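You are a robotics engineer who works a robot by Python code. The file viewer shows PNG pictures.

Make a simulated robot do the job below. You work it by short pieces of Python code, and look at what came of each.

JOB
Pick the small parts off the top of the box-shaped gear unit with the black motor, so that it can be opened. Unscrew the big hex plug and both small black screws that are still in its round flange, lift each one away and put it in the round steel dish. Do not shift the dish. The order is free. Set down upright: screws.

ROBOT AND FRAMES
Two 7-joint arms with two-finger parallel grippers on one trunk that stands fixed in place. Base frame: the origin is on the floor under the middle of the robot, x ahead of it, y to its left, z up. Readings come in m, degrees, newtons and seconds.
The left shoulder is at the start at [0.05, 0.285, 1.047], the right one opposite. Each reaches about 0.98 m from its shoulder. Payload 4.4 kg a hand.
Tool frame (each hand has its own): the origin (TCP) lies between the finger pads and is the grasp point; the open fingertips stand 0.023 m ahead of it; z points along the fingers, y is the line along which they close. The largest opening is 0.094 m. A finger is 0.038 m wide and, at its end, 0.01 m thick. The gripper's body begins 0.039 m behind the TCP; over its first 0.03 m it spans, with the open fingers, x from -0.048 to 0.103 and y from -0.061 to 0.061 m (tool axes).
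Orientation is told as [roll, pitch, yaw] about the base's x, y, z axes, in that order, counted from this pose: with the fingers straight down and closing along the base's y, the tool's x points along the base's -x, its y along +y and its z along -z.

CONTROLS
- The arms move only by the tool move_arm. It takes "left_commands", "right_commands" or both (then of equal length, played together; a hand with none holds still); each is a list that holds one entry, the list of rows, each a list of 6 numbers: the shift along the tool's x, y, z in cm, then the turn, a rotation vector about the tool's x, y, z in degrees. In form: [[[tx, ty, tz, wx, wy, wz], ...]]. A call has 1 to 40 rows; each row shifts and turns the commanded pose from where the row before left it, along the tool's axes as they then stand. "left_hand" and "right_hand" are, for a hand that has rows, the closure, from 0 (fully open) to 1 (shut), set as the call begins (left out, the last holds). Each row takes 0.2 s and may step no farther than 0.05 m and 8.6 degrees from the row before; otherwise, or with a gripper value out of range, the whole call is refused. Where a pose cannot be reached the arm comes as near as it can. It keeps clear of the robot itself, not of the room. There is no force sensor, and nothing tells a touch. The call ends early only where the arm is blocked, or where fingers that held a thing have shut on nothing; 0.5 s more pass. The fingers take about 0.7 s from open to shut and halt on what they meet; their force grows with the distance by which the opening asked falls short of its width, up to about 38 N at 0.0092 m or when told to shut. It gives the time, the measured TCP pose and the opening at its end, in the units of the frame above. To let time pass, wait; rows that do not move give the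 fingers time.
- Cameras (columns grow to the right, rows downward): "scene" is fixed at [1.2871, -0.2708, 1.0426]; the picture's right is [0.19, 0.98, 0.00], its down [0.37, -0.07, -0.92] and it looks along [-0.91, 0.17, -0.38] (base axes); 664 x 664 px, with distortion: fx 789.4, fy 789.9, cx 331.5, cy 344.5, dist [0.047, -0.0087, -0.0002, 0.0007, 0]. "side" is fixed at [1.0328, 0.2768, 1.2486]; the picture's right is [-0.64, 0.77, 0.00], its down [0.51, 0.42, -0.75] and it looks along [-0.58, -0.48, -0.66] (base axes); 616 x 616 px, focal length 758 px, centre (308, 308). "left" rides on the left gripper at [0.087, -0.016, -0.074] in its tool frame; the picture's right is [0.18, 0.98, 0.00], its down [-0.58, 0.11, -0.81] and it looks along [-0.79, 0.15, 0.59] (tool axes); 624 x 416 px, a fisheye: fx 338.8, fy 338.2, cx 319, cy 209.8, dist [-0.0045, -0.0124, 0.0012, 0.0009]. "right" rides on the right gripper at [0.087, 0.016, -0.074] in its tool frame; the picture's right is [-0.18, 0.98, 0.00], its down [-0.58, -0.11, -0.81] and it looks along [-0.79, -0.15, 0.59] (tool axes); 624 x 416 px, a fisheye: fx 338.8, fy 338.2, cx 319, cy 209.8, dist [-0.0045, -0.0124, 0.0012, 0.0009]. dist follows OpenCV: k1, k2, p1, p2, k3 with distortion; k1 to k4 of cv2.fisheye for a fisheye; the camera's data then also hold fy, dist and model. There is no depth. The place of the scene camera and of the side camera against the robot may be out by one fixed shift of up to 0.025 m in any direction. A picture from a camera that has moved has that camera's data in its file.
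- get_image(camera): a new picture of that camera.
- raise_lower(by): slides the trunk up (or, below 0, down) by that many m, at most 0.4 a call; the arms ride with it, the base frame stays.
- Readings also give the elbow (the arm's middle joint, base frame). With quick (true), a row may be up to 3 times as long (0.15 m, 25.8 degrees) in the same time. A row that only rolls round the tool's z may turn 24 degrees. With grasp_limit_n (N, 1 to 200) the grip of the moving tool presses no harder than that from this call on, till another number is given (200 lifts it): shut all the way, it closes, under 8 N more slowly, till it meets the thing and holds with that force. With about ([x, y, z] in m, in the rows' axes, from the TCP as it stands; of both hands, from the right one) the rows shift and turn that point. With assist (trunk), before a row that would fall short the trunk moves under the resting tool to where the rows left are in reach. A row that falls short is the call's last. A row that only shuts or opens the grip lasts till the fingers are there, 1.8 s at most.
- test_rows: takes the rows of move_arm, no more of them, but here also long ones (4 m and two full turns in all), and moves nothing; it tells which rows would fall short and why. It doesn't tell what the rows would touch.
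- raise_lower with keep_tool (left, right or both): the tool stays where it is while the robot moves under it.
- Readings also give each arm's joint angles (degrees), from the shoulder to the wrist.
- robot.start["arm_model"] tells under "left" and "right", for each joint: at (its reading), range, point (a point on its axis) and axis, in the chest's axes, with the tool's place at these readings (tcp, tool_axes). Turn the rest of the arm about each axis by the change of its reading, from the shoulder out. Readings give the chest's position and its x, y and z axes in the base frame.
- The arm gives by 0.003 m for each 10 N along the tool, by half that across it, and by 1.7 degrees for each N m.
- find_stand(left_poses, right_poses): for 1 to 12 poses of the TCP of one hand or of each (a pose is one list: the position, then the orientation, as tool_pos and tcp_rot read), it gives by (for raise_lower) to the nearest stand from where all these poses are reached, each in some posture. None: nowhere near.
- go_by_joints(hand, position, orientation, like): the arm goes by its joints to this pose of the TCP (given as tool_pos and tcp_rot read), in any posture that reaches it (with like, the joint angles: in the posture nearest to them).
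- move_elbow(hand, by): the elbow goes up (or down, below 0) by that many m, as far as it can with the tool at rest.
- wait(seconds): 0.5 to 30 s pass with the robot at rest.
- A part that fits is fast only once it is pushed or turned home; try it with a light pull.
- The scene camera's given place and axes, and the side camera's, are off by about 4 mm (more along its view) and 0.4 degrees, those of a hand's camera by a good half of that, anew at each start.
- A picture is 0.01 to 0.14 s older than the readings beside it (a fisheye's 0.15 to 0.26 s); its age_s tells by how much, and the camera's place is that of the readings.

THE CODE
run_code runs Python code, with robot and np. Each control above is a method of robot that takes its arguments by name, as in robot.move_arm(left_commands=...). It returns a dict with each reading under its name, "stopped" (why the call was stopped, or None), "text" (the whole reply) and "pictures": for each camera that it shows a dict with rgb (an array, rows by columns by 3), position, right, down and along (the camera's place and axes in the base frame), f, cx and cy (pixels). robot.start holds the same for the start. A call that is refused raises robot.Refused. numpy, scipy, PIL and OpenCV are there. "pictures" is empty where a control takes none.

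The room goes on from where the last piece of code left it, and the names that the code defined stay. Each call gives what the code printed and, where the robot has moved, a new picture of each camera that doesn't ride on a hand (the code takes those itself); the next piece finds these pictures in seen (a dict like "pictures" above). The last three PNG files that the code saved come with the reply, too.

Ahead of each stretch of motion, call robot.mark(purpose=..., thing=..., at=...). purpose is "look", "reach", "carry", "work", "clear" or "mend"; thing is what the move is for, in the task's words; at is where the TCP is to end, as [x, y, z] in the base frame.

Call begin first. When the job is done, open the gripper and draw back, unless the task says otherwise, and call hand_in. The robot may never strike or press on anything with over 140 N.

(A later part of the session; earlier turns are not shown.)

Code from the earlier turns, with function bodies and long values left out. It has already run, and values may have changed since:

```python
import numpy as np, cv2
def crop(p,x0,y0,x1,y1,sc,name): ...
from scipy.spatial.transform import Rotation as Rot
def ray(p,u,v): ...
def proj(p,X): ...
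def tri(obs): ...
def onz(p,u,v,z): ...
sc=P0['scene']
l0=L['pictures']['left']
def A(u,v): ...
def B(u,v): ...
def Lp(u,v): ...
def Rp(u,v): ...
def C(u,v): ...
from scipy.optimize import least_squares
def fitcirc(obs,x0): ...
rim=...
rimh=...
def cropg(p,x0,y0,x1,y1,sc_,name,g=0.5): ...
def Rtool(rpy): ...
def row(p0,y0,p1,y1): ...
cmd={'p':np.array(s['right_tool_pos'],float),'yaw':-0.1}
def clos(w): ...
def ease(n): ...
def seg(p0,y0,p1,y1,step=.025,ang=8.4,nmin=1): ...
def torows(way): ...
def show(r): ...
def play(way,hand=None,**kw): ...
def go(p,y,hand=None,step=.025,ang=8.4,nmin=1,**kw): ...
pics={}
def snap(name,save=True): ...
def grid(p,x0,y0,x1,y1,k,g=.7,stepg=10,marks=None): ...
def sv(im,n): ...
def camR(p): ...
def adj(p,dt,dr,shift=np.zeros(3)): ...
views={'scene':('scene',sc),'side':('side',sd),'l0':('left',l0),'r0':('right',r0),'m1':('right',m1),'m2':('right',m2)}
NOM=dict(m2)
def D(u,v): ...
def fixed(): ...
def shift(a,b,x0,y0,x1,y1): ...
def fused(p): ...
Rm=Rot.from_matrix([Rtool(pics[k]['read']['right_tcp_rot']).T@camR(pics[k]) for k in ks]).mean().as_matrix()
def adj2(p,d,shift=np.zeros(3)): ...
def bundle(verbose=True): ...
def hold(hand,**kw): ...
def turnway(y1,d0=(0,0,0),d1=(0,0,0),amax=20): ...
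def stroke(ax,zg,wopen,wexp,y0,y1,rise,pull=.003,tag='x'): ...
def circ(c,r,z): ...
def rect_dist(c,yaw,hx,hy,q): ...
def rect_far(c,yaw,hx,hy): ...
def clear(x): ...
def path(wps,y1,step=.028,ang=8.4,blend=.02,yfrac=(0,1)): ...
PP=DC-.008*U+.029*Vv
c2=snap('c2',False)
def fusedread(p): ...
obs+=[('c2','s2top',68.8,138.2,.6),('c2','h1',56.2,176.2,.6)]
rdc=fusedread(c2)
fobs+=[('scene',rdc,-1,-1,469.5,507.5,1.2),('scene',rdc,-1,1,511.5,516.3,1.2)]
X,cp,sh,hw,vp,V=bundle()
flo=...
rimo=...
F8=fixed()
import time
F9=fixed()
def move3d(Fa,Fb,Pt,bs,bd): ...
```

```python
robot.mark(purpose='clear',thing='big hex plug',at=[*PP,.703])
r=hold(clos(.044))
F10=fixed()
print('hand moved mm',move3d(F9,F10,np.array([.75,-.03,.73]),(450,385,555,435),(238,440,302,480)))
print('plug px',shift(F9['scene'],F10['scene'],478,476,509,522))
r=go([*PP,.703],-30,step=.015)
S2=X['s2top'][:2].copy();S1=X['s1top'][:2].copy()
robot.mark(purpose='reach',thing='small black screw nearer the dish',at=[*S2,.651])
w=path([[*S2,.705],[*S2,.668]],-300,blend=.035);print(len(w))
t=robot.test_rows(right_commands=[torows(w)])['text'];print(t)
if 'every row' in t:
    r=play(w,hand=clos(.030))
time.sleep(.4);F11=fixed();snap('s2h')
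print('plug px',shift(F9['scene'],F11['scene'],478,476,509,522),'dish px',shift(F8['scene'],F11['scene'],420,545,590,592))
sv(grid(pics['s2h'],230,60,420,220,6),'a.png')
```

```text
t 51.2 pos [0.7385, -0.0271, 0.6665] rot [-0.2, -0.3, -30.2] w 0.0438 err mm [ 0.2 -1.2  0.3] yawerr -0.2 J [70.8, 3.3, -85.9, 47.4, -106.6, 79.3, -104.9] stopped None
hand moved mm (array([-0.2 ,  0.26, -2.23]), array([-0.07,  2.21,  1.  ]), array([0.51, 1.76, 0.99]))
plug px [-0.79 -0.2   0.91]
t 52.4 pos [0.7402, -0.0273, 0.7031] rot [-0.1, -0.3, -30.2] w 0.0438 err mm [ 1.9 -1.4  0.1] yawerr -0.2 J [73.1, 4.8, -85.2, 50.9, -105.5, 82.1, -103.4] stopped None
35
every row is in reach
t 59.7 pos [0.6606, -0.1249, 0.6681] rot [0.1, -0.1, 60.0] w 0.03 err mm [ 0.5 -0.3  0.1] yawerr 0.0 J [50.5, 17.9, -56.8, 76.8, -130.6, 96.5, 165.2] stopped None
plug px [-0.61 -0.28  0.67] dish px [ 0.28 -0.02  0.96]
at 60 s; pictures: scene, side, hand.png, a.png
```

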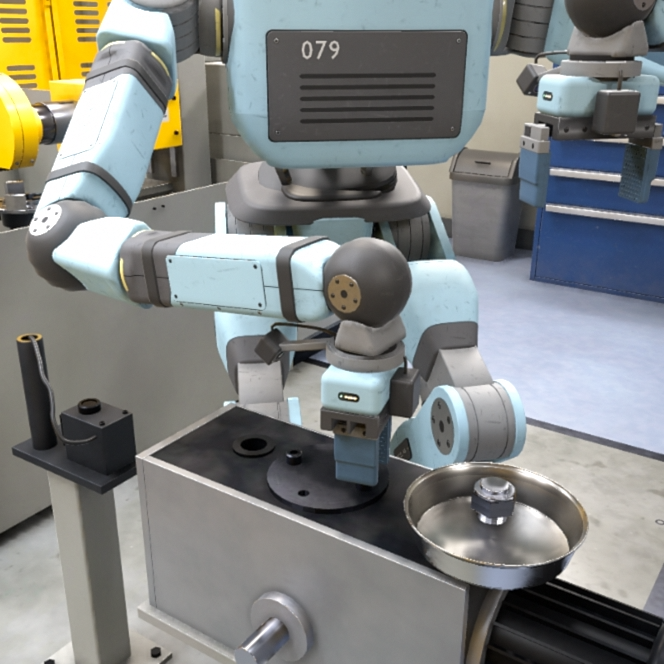

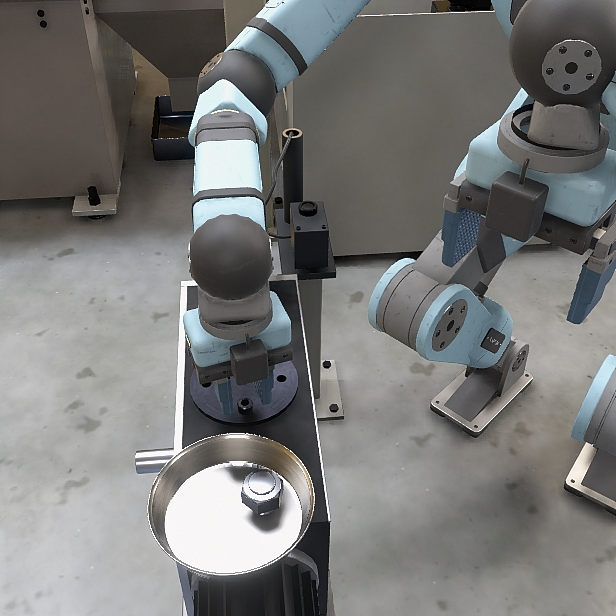

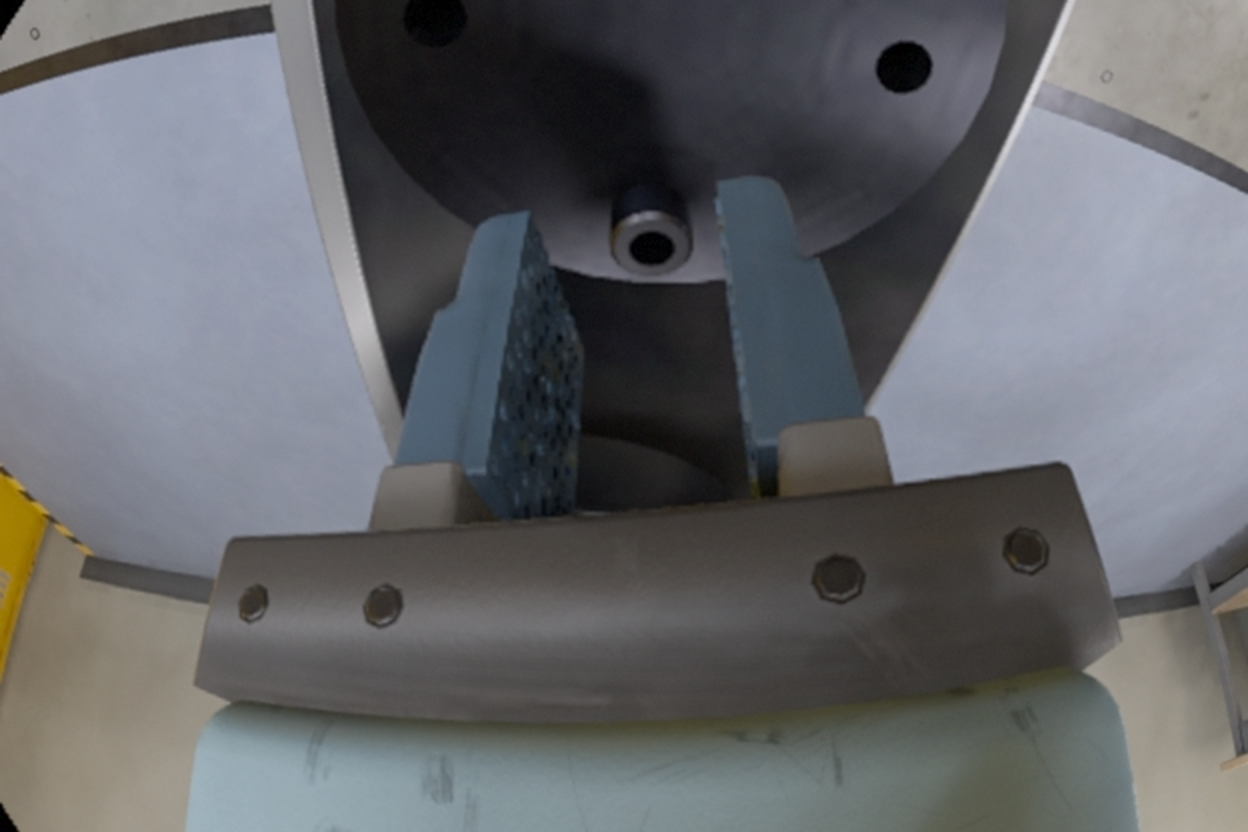

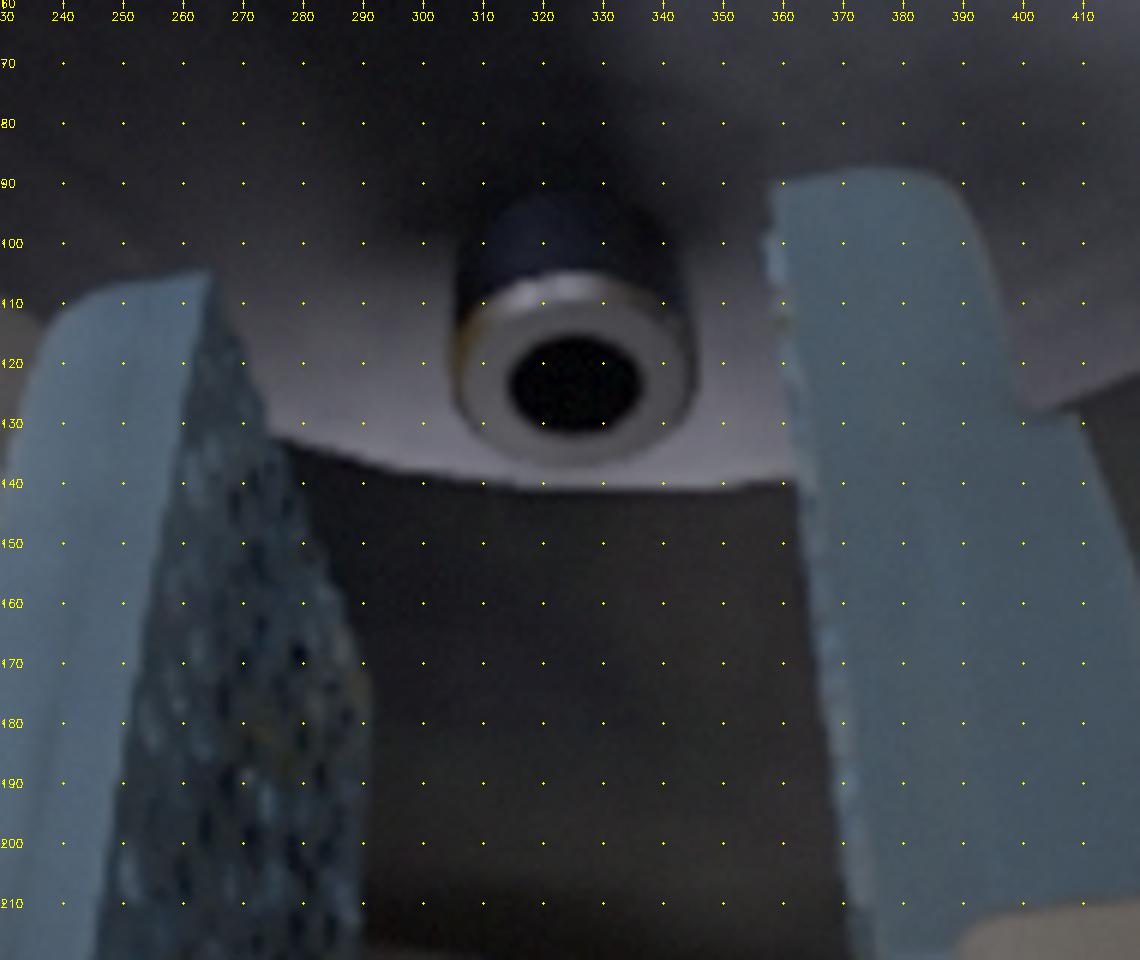

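```python
def blob(p,u,v,rad):
    g=cv2.GaussianBlur(cv2.cvtColor(p['rgb'],cv2.COLOR_RGB2GRAY).astype(np.float32),(0,0),.7)
    from scipy.ndimage import map_coordinates
    for it in range(2):
        ptsb=[]
        for a in np.linspace(0,2*np.pi,48,endpoint=False):
            rr=np.linspace(rad*.45,rad*1.35,60);xs=u+rr*np.cos(a);ys=v+rr*np.sin(a)
            if ys.min()<0 or xs.min()<0: continue
            pr=map_coordinates(g,[ys,xs],order=3);i=np.argmax(np.gradient(pr));ptsb.append((xs[i],ys[i]))
        (u,v),ax,an=cv2.fitEllipse(np.array(ptsb,np.float32))
    return round(u,2),round(v,2),np.round(ax,1)
p=pics['s2h'];views['s2h']=('right',fused(p))
for n,u,v,rad in(('s2top',325.3,123.5,9.5),('h1',217.5,9,15),('h2',451.5,33,13)):
    b=blob(p,u,v,rad);print(n,b);obs.append(('s2h',n,b[0],b[1],.5 if n!='h1' else .8))
fobs+=[('s2h',p['read'],1,-1,264.5,104.3,1),('s2h',p['read'],1,1,357,89.7,1),('s2h',p['read'],-1,-1,291.5,173,1.5)]
X,cp,sh,hw,vp,V=bundle();HC=adj2(NOM,cp['right'])
def intool(v,P): return HC['position']+camR(HC)@camR(V[v]).T@(P-V[v]['position'])
for n in('s2top','h1','h2'): print(n,intool('s2h',X[n]))
q=[onz(V['s2h'],u,v,X['s2top'][2]-.001) for u,v in((304.3,122),(346.2,121))];print('head dia',np.linalg.norm(q[0]-q[1]))
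```

```text
s2top (325.38, 123.78, array([17.1, 22.8]))
h1 (217.09, 8.45, array([29.4, 31.9]))
h2 (451.54, 33.2, array([25.8, 28.5]))
cost 32.18528049597939 [-0.  -0.1  0.1  0.2 -0.1 -0.4 -0.1  0.6 -0.1  0.6 -0.9  0.5 -0.3  0.5
  0.9 -0.4  1.2  0.   0.   0.4  0.2 -0.7 -0.3  0.7 -0.1 -0.8  0.6  1.1
 -1.1 -0.2  0.4 -0.5 -0.5 -0.2  0.4 -0.1  0.4 -0.8  0.   1.2 -0.6  0.3
  0.6  0.1  0.9  0.1  0.4 -0.2  0.1  0.4  0.2 -0.8  0.3  0.1  0.4  0.1
 -0.2 -0.1 -0.1 -0.  -0.2  0.2  0.1  0.   0.  -0.2 -0.5  0.3 -0.7 -0.6
  0.6 -0.1 -1.2  1.1 -0.1 -1.   1.6 -0.9 -1.3  0.2  0.7 -0.6  0.4 -1.1
 -0.5  0.2 -1.  -2.3 -1.  -0.  -1.   0.6 -0.3  0.5 -1.  -0.4  1.2 -0.1
 -1.2  0.6  0.3  1.9]
plugtop [ 0.5545 -0.2188  0.6467] [0.4 0.4 0.5]
s1top [ 0.6012 -0.1827  0.6364] [0.4 0.4 0.5]
s2top [ 0.6599 -0.1243  0.6359] [0.4 0.4 0.5]
h1 [ 0.6593 -0.1828  0.6252] [0.4 0.4 0.5]
h2 [ 0.6016 -0.1238  0.6257] [0.4 0.4 0.6]
dish [ 0.7662 -0.0392  0.6309] [1.  0.8 0.9]
cin [ 0.5518 -0.3257  0.6201] [0.6 0.7 0.8]
c1 [ 0.5501 -0.3391  0.6206] [0.6 0.7 0.8]
cin2 [ 0.452  -0.2283  0.6182] [2.5 0.7 2.2]
scene [-0.849   0.0023  1.3306] [0.0526 0.2774 0.0628] [-0.1202 -0.5603  0.0407]
side [-0.4055  0.6065 -0.1654] [0.0687 0.4069 0.1177] [ 0.5021 -0.5892  0.1831]
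left [-0.3762  0.5094  2.282 ] [-0.0346 -0.0202  0.0194] [ 0.2702  0.2167 -0.2286]
right [-0.3837 -0.0995  8.2984] [-0.0571  0.0783 -0.0697] [-0.4539  0.2719 -0.8097]
[ 0.0026 -0.0077 -0.0045] 0.01839735423138886
s2top [-0.0015  0.0019  0.0324]
h1 [ 0.0495 -0.0268  0.043 ]
h2 [0.0271 0.0527 0.0426]
head dia 0.0161288742739623
at 60 s; pictures: none, as the robot has not moved
```

```python
off=Rtool([0,0,cmd['yaw']])@np.array([-.0015,.0015,0])
A2=(cmd['p']+off)[:2];print(A2)
robot.mark(purpose='reach',thing='small black screw nearer the dish',at=[*A2,.650])
r=go([*A2,.6502],-300,step=.008)
r=hold(1.0)
time.sleep(.3);G0=fixed();p=snap('s2g')
sv(grid(p,230,60,420,220,6),'a.png')
sv(np.hstack([grid(G0['scene'],320,440,410,520,7),grid(G0['side'],200,350,290,430,7)]),'b.png')
```

```text
[ 0.6595 -0.1225]
t 60.8 pos [0.6592, -0.124, 0.651] rot [0.3, 0.0, 60.1] w 0.03 err mm [-0.3 -1.5  0.8] yawerr 0.1 J [49.6, 17.5, -57.4, 75.6, -131.3, 94.9, 164.8] stopped None
t 61.4 pos [0.6596, -0.1239, 0.6503] rot [0.0, -0.1, 60.0] w 0.0148 err mm [ 0.1 -1.4  0.1] yawerr 0.0 J [49.6, 17.5, -57.4, 75.5, -131.4, 94.8, 164.8] stopped None
at 61 s; pictures: scene, side, hand.png, a.png, b.png
```

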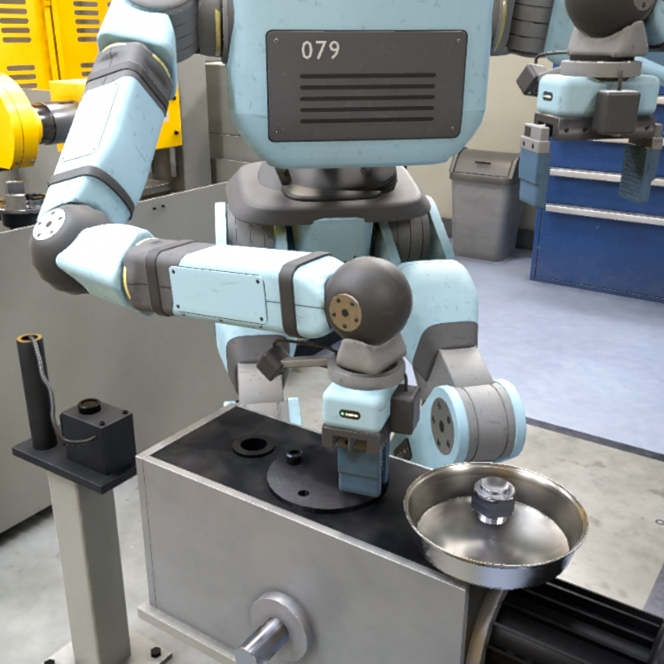

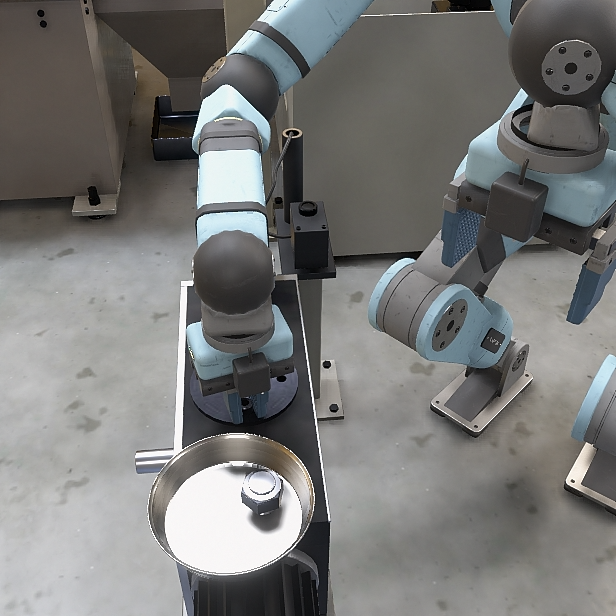

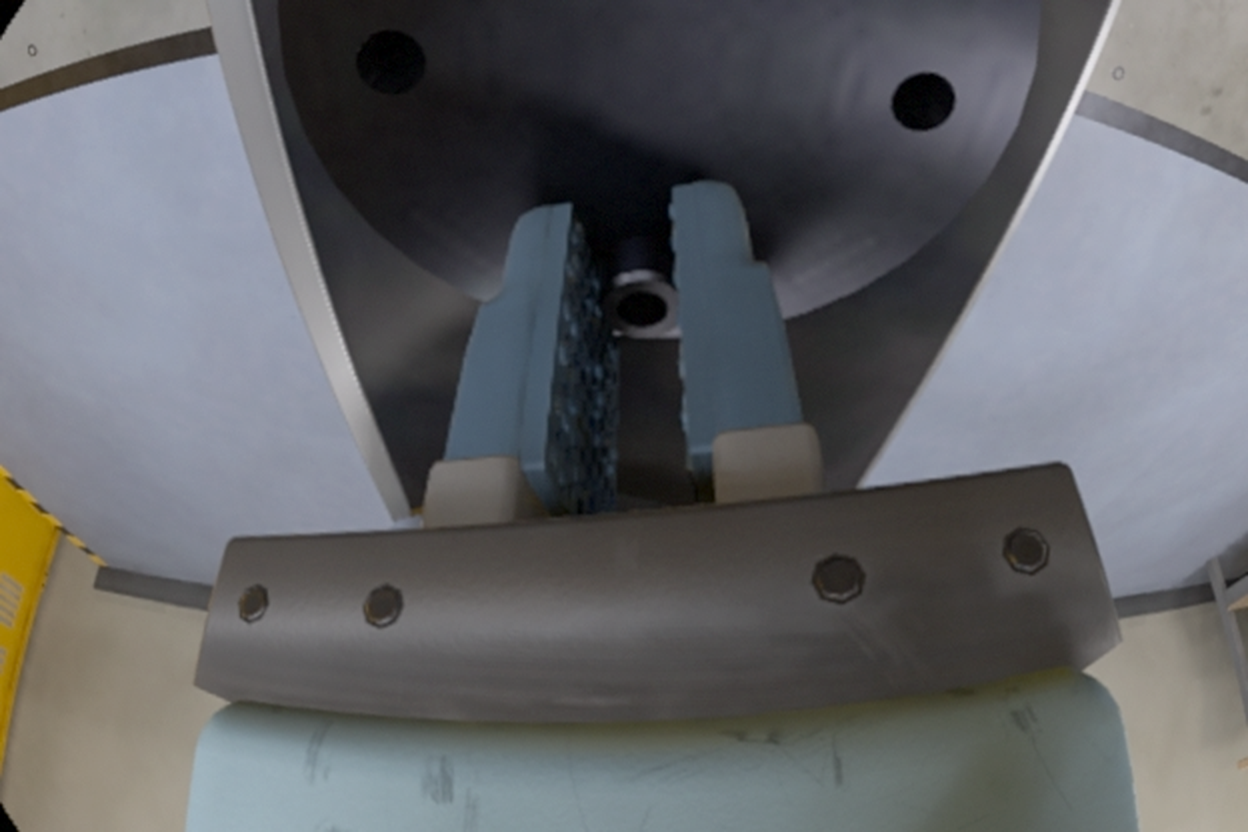

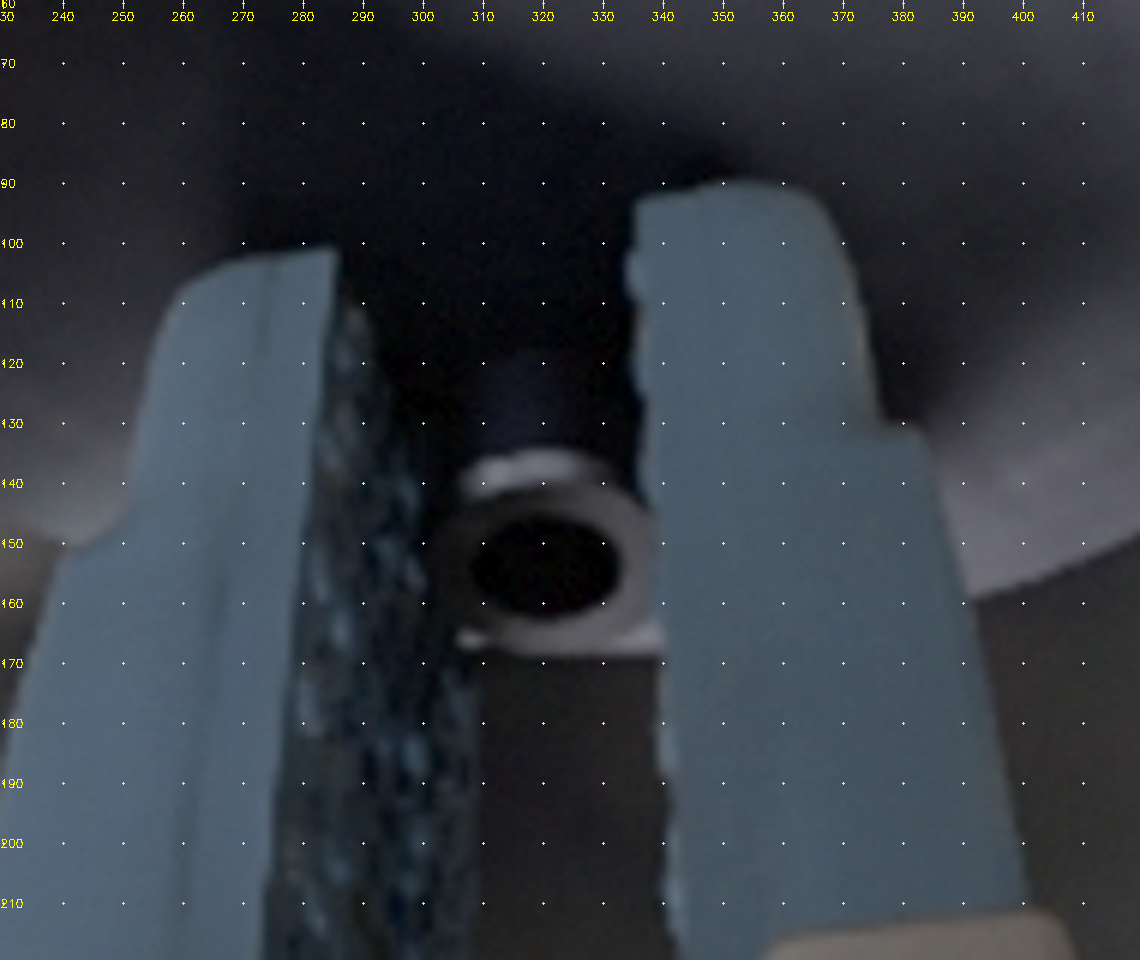

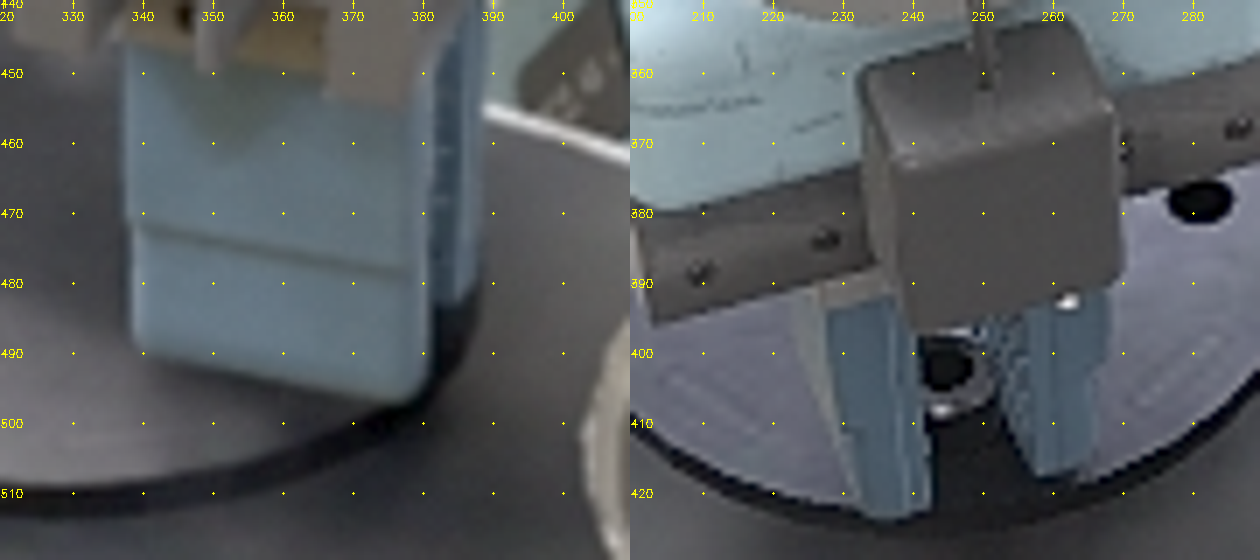

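```python
def locate(p,marks,scr,guess=None,verbose=True):
    # place the hand camera from flange holes, then read the screw's height on its own axis
    q=adj2(fused(p),cp['right']);ob=[]
    for n in marks:
        Pn=X[n] if isinstance(n,str) else n
        uv=proj(q,Pn)[0];rad=338*.0049/np.linalg.norm(Pn-q['position'])
        b=blob(p,*uv,rad*.93);b=blob(p,b[0],b[1],rad*.93);ob.append((Pn,b[:2]))
    def mk(x):
        w=dict(q);w['position']=q['position']+x[:3];w['right'],w['down'],w['along']=(Rot.from_rotvec(x[3:]).as_matrix()@camR(q)).T;return w
    rr=least_squares(lambda x:np.r_[np.concatenate([(proj(mk(x),Pn)[0]-b)/.25 for Pn,b in ob]),x[:3]/.001,x[3:]/np.radians(.12)],np.zeros(6),x_scale=1e-3)
    w=mk(rr.x);Rt=camR(w)@camR(HC).T;T=w['position']-Rt@HC['position']
    if guess is None: guess=(320.2,154.2)
    b=blob(p,*guess,10.5);o,d=ray(w,b[0],b[1]);t=(X[scr][:2]-o[:2])@d[:2]/(d[:2]@d[:2]);top=o+t*d
    if verbose: print('TCP',T,'off axis mm',np.round((T-X[scr])[:2]*1000,1),'screw px',b[:2],'risen mm',round((top[2]-X[scr][2])*1000,2),'in tool',np.round(Rt.T@(top-T)*1000,1),'fit',round(rr.cost,1))
    return T,top
locate(pics['s2g'],['h1','h2'],'s2top')
robot.mark(purpose='work',thing='small black screw nearer the dish',at=[*A2,.654])
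w=turnway(30,d0=(0,0,.0008),d1=(0,0,.0006));w.append((w[-1][0]+[0,0,.003],30))
r=play(w)
time.sleep(.3);G1=fixed();p=snap('s2a')
sv(np.hstack([grid(pics['s2g'],260,80,380,200,5),grid(p,260,80,380,200,5)]),'a.png')
sv(np.hstack([grid(G1['scene'],320,440,410,520,7),grid(G1['side'],200,350,290,430,7)]),'b.png')
locate(p,['h1','h2'],'s2top')
```

```text
TCP [ 0.6596 -0.1253  0.6515] off axis mm [-0.3 -1. ] screw px (320.16, 152.25) risen mm -0.74 in tool [-0.9 -0.1 16.3] fit 27.4
t 65.5 pos [0.6602, -0.1236, 0.6534] rot [0.0, -0.4, 30.1] w 0.0148 err mm [ 0.7 -1.1 -1.2] yawerr 0.1 J [72.5, 23.0, -95.3, 76.0, -103.3, 74.2, -154.4] stopped None
Traceback (most recent call last):
  File "code31", line 24, in <module>
    locate(p,['h1','h2'],'s2top')
    ~~~~~~^^^^^^^^^^^^^^^^^^^^^^^
  File "code31", line 8, in locate
    b=blob(p,*uv,rad*.93);b=blob(p,b[0],b[1],rad*.93);ob.append((Pn,b[:2]))
  File "code29", line 11, in blob
    (u,v),ax,an=cv2.fitEllipse(np.array(ptsb,np.float32))
                ~~~~~~~~~~~~~~^^^^^^^^^^^^^^^^^^^^^^^^^^^
cv2.error: OpenCV(4.12.0) /io/opencv/modules/imgproc/src/shapedescr.cpp:356: error: (-215:Assertion failed) n >= 0 && (depth == CV_32F || depth == CV_32S) in function 'fitEllipseNoDirect'
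at 65 s; pictures: scene, side, hand.png, a.png, b.png
```

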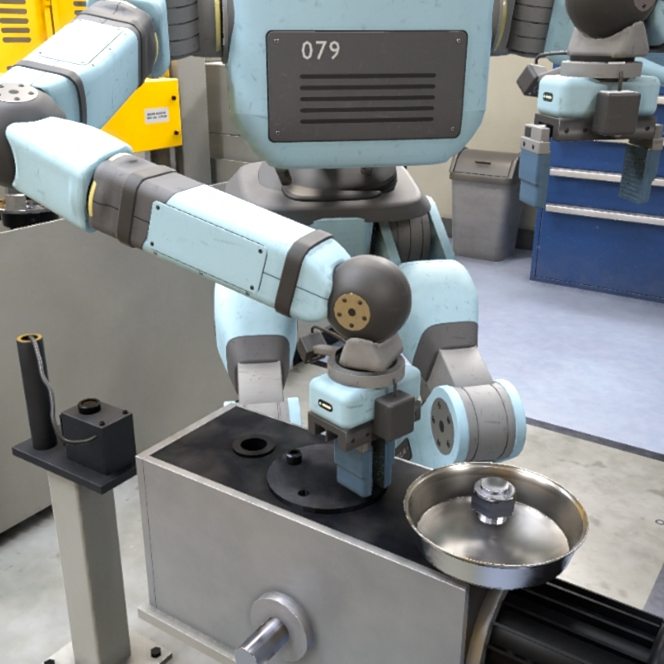

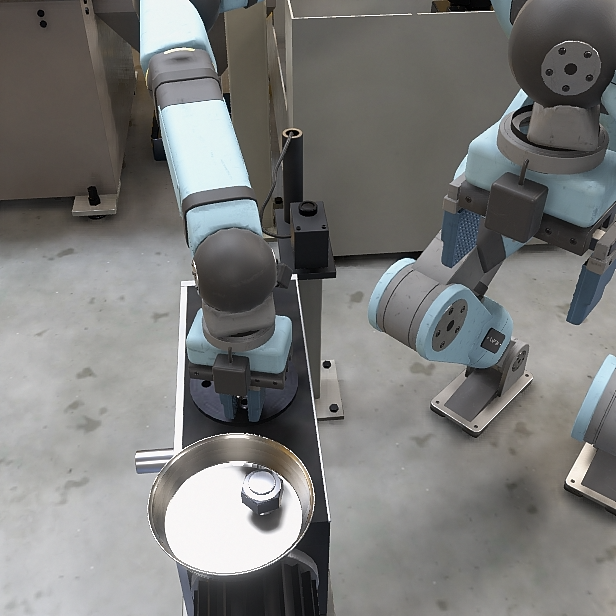

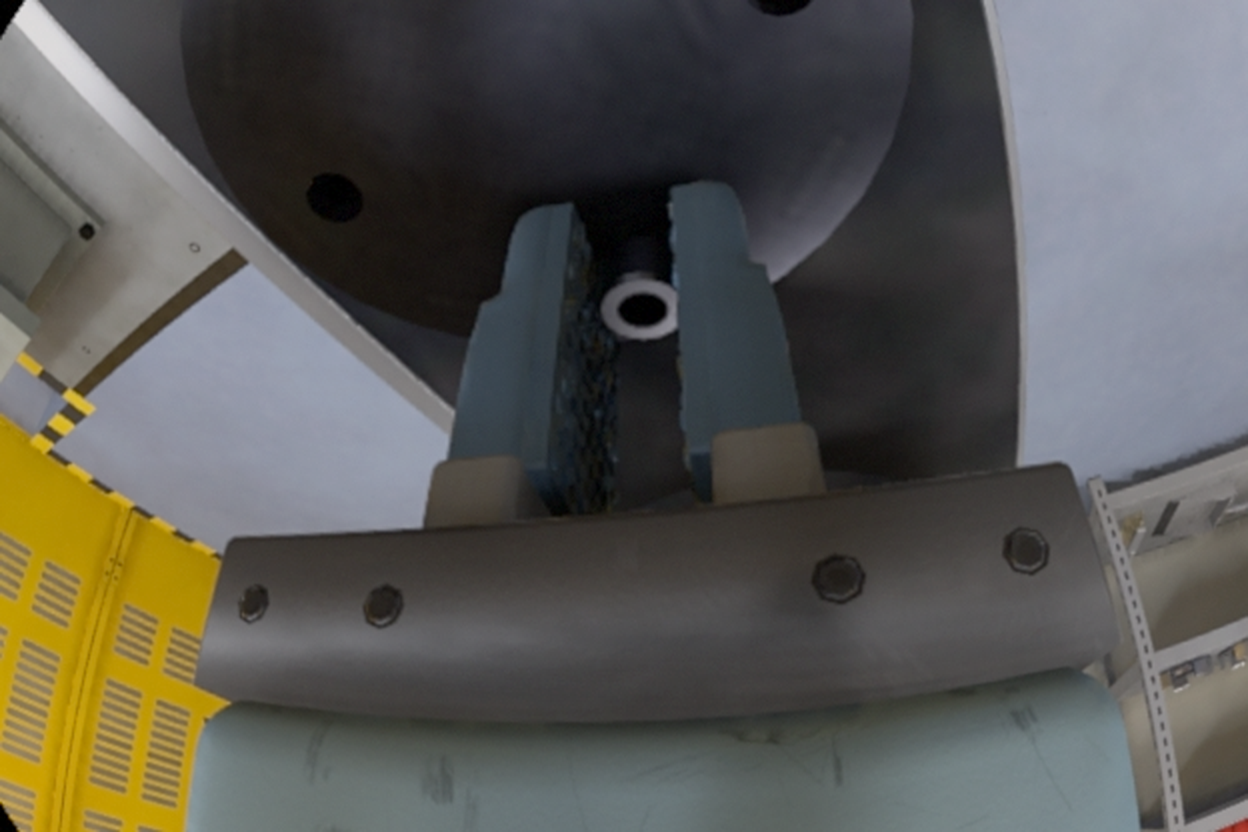

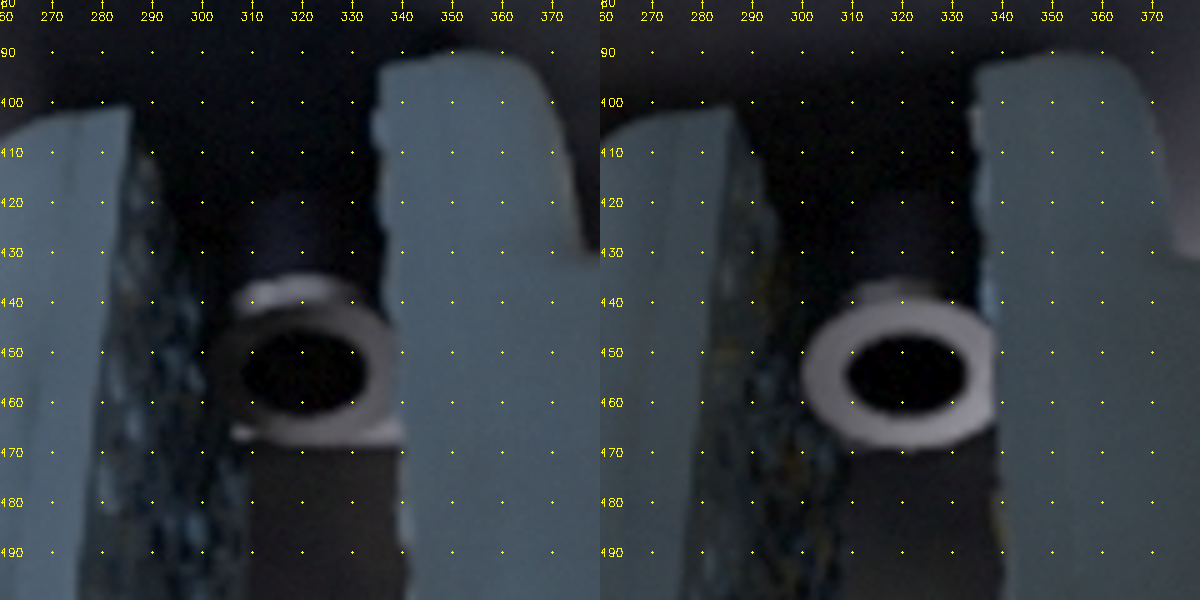

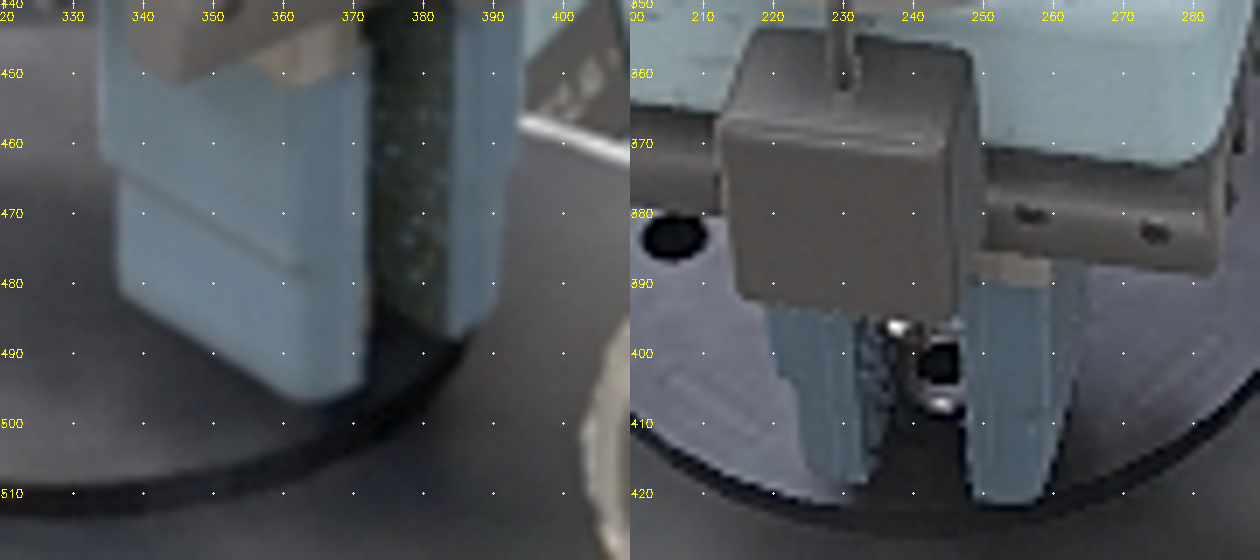

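```python
for k in('s2g','s2a'): print(k,pics[k]['position']-camR(pics[k])@Rm.T@NOM['position'])
print('side px per mm',(proj(V['side'],X['s2top']+[0,0,.001])-proj(V['side'],X['s2top'])))
mk=proj(V['side'],[X['s2top']+[0,0,z] for z in(0,.0044)])
sv(np.hstack([grid(F,230,388,260,418,14,marks=mk) for F in(F11['side'],G0['side'],G1['side'])]),'a.png')
locate(pics['s2a'],['h1'],'s2top')
```

```text
s2g [ 0.6609 -0.1238  0.6502]
s2a [ 0.6596 -0.1239  0.652 ]
side px per mm [[-0.0488 -0.6327]]
TCP [ 0.6583 -0.1253  0.6518] off axis mm [-1.6 -1. ] screw px (321.06, 154.63) risen mm -0.09 in tool [-1.8  0.  16. ] fit 2.9
at 65 s; pictures: a.png
```

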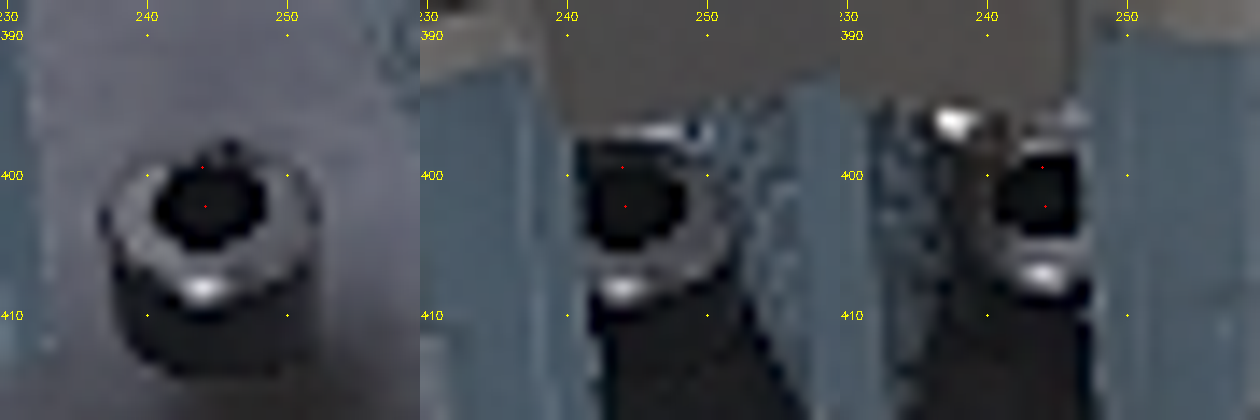

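```python
A2=A2+[0,-.0005]
zg=.6502;Fp=G1
for i in range(1):
    zg+=.00135
    robot.mark(purpose='work',thing='small black screw nearer the dish',at=[*A2,zg+.004])
    r=stroke(A2,zg,.026,.0148,-300,30,.0014,tag='s2r')
    time.sleep(.2);Fn=fixed();snap('s2rb')
    d=move3d(Fp,Fn,np.array([*A2,.71]),(312,378,408,440),(192,325,288,388));print('hand moved',d)
    sv(np.hstack([grid(pics['s2ra'],260,80,380,200,5),grid(pics['s2rb'],260,80,380,200,5)]),'a.png')
    sv(np.hstack([grid(F,230,388,260,418,14,marks=mk) for F in(Fp['side'],Fn['side'])]),'b.png')
    Fp=Fn
```

```text
t 66.2 pos [0.659, -0.1241, 0.6547] rot [0.0, -0.2, 30.1] w 0.0256 err mm [-0.5 -1.6  0.1] yawerr 0.1 J [72.6, 23.1, -95.3, 76.3, -103.3, 74.4, -154.3] stopped None
t 69.7 pos [0.6596, -0.1236, 0.6514] rot [0.1, 0.0, 59.4] w 0.0256 err mm [ 0.1 -0.6 -0.1] yawerr -0.6 J [49.8, 17.6, -57.7, 75.5, -131.0, 94.7, 165.5] stopped None
t 70.2 pos [0.6603, -0.1248, 0.6507] rot [0.2, -0.1, 60.0] w 0.0145 err mm [ 0.8 -1.8 -0.9] yawerr 0.0 J [49.9, 17.6, -57.8, 75.4, -131.0, 94.6, 165.1] stopped None
t 74.2 pos [0.6603, -0.124, 0.6535] rot [-0.2, -0.1, 29.6] w 0.0142 err mm [ 0.8 -1.  -2.4] yawerr -0.4 J [72.5, 22.9, -95.5, 75.9, -103.4, 74.4, -153.8] stopped None
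hand moved (array([-0.18,  0.15,  0.38]), array([-0.02, -0.66,  1.  ]), array([ 0.23, -0.05,  1.  ]))
at 74 s; pictures: scene, side, hand.png, a.png, b.png
```

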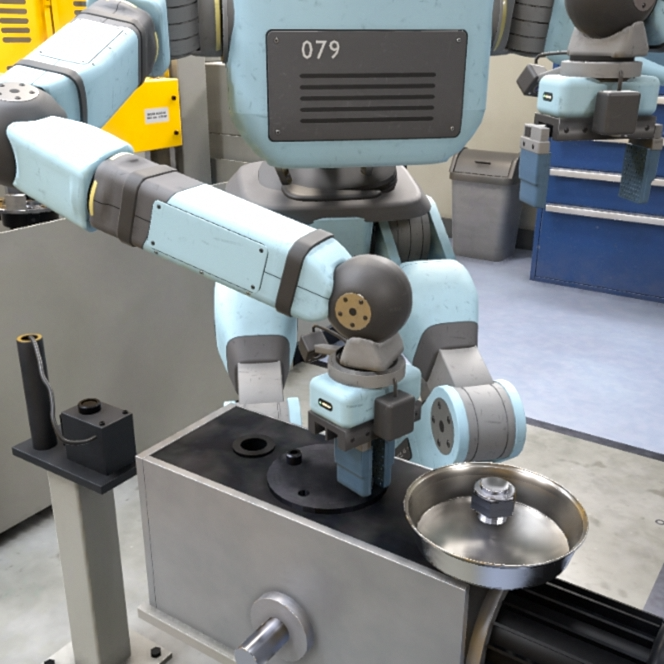

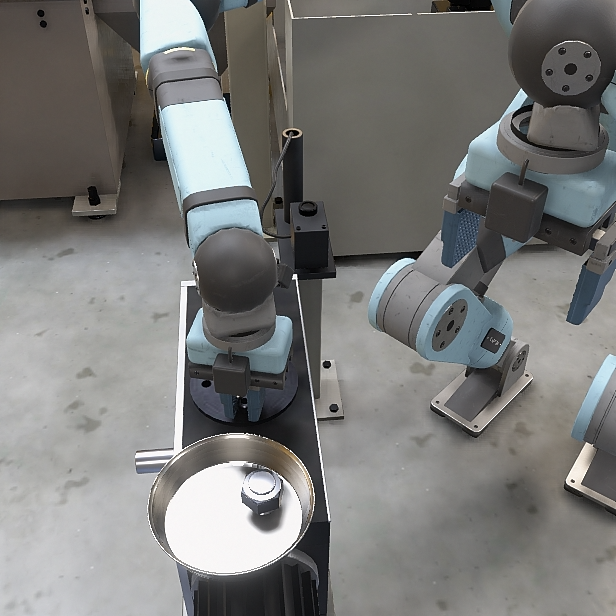

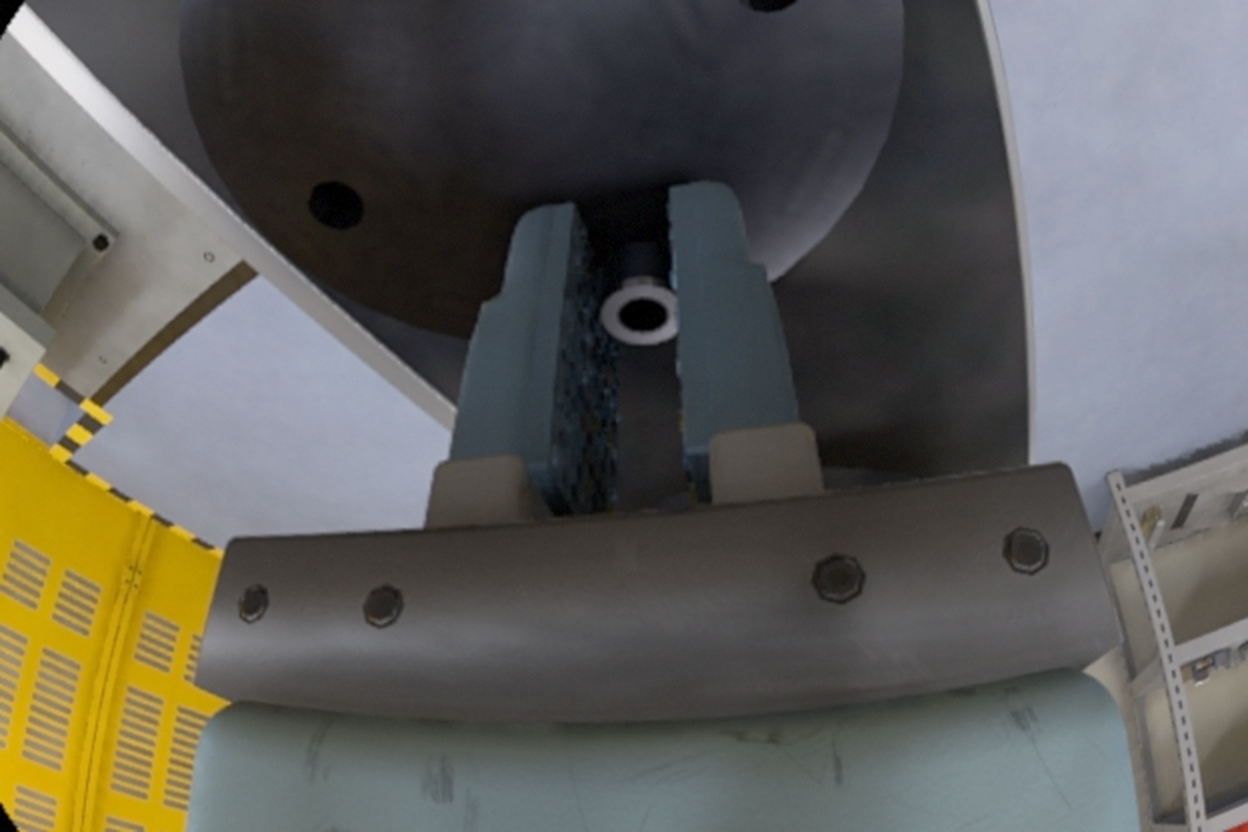

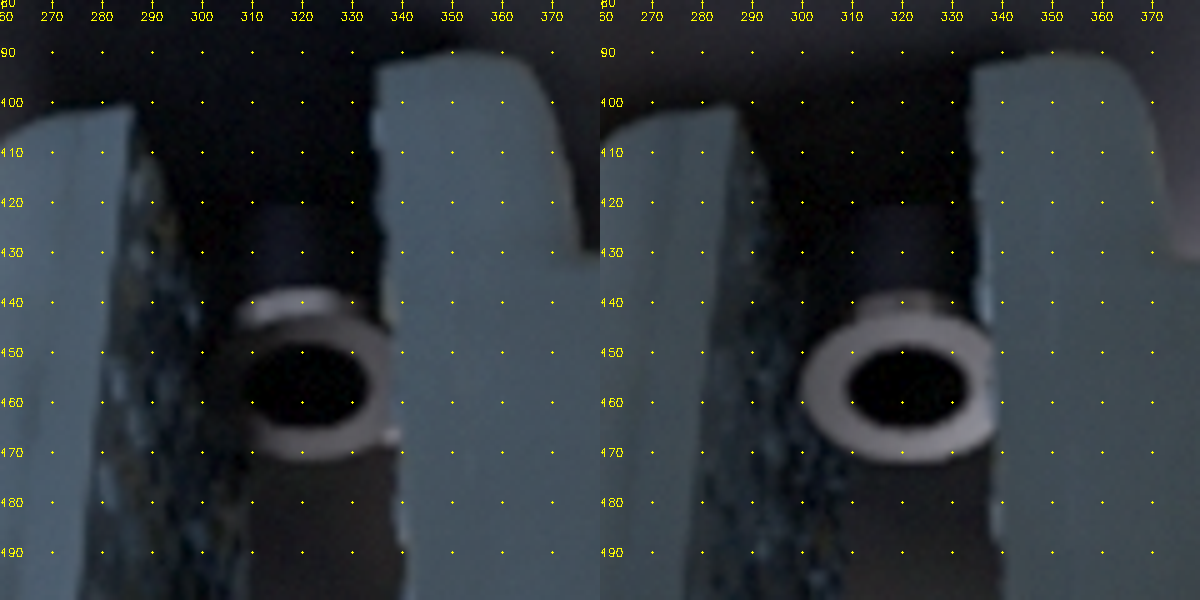

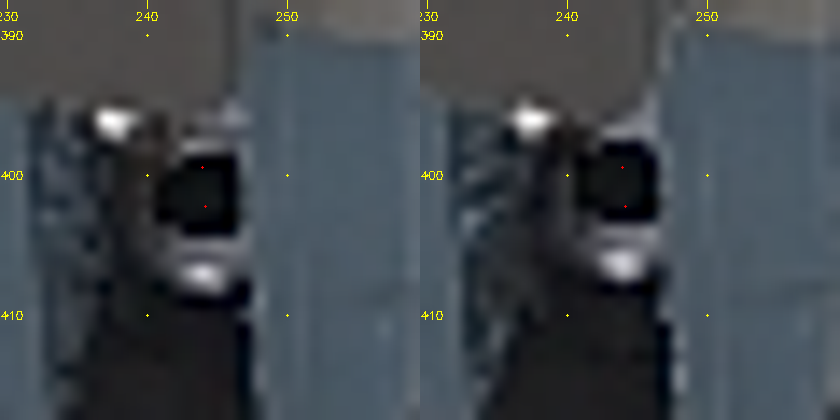

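```python
for i in range(2):
    zg+=.0013
    robot.mark(purpose='work',thing='small black screw nearer the dish',at=[*A2,zg+.004])
    r=stroke(A2,zg,.026,.0146,-300,30,.0014,tag='s2r')
    time.sleep(.2);Fn=fixed();snap('s2rb')
    d=move3d(Fp,Fn,np.array([*A2,.71]),(312,376,408,438),(192,323,288,386));print('hand moved',d)
    sv(np.hstack([grid(pics['s2ra'],260,80,380,200,5),grid(pics['s2rb'],260,80,380,200,5)]),'a.png')
    sv(np.hstack([grid(F,230,388,260,418,14,marks=mk) for F in(Fp['side'],Fn['side'])]),'b.png')
    Fp=Fn
    if r['stopped'] or cmd['yaw']!=30 or not(0.2<d[0][2]<2.2): break
```

```text
t 75.0 pos [0.6589, -0.1225, 0.6564] rot [-0.2, -0.1, 29.6] w 0.0266 err mm [-0.6  0.5  0.5] yawerr -0.4 J [72.6, 22.8, -95.4, 76.1, -103.3, 74.6, -153.7] stopped None
t 78.7 pos [0.6604, -0.1226, 0.6528] rot [0.0, 0.3, 59.6] w 0.0266 err mm [ 0.9  0.4 -0. ] yawerr -0.4 J [50.6, 17.9, -59.0, 75.6, -130.2, 94.4, 166.1] stopped None
t 79.2 pos [0.6611, -0.1251, 0.6523] rot [-0.1, 0.2, 59.5] w 0.0143 err mm [ 1.6 -2.1 -0.5] yawerr -0.5 J [50.7, 17.9, -59.0, 75.5, -130.2, 94.4, 166.1] stopped None
t 83.2 pos [0.6602, -0.1242, 0.6543] rot [0.1, 0.0, 29.7] w 0.0143 err mm [ 0.7 -1.2 -2.9] yawerr -0.3 J [72.8, 22.8, -95.6, 75.7, -102.8, 74.5, -154.4] stopped None
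hand moved (array([1.37, 0.35, 1.02]), array([ 0.81, -0.27,  1.  ]), array([-0.75,  0.05,  1.  ]))
t 83.9 pos [0.6595, -0.1224, 0.6572] rot [0.1, 0.1, 29.6] w 0.0263 err mm [-0.   0.6 -0. ] yawerr -0.4 J [72.9, 22.9, -95.5, 76.1, -102.7, 74.7, -154.1] stopped None
t 87.6 pos [0.6599, -0.1224, 0.6541] rot [0.3, -0.1, 59.5] w 0.0263 err mm [ 0.4  0.6 -0. ] yawerr -0.5 J [51.0, 18.1, -59.3, 75.6, -129.4, 94.1, 166.3] stopped None
t 88.1 pos [0.6609, -0.1242, 0.6553] rot [0.2, -0.1, 59.5] w 0.0147 err mm [ 1.4 -1.2  1.2] yawerr -0.5 J [51.0, 18.1, -59.3, 75.6, -129.4, 94.1, 166.3] stopped None
t 92.2 pos [0.6608, -0.1236, 0.655] rot [0.0, -0.4, 29.6] w 0.0144 err mm [ 1.3 -0.6 -3.5] yawerr -0.4 J [73.0, 23.0, -95.6, 76.2, -102.9, 74.2, -153.8] stopped None
hand moved (array([-0.8 , -0.35,  1.8 ]), array([-0.56, -2.14,  1.  ]), array([ 0.2 , -1.86,  0.99]))
at 92 s; pictures: scene, side, hand.png, a.png, b.png
```

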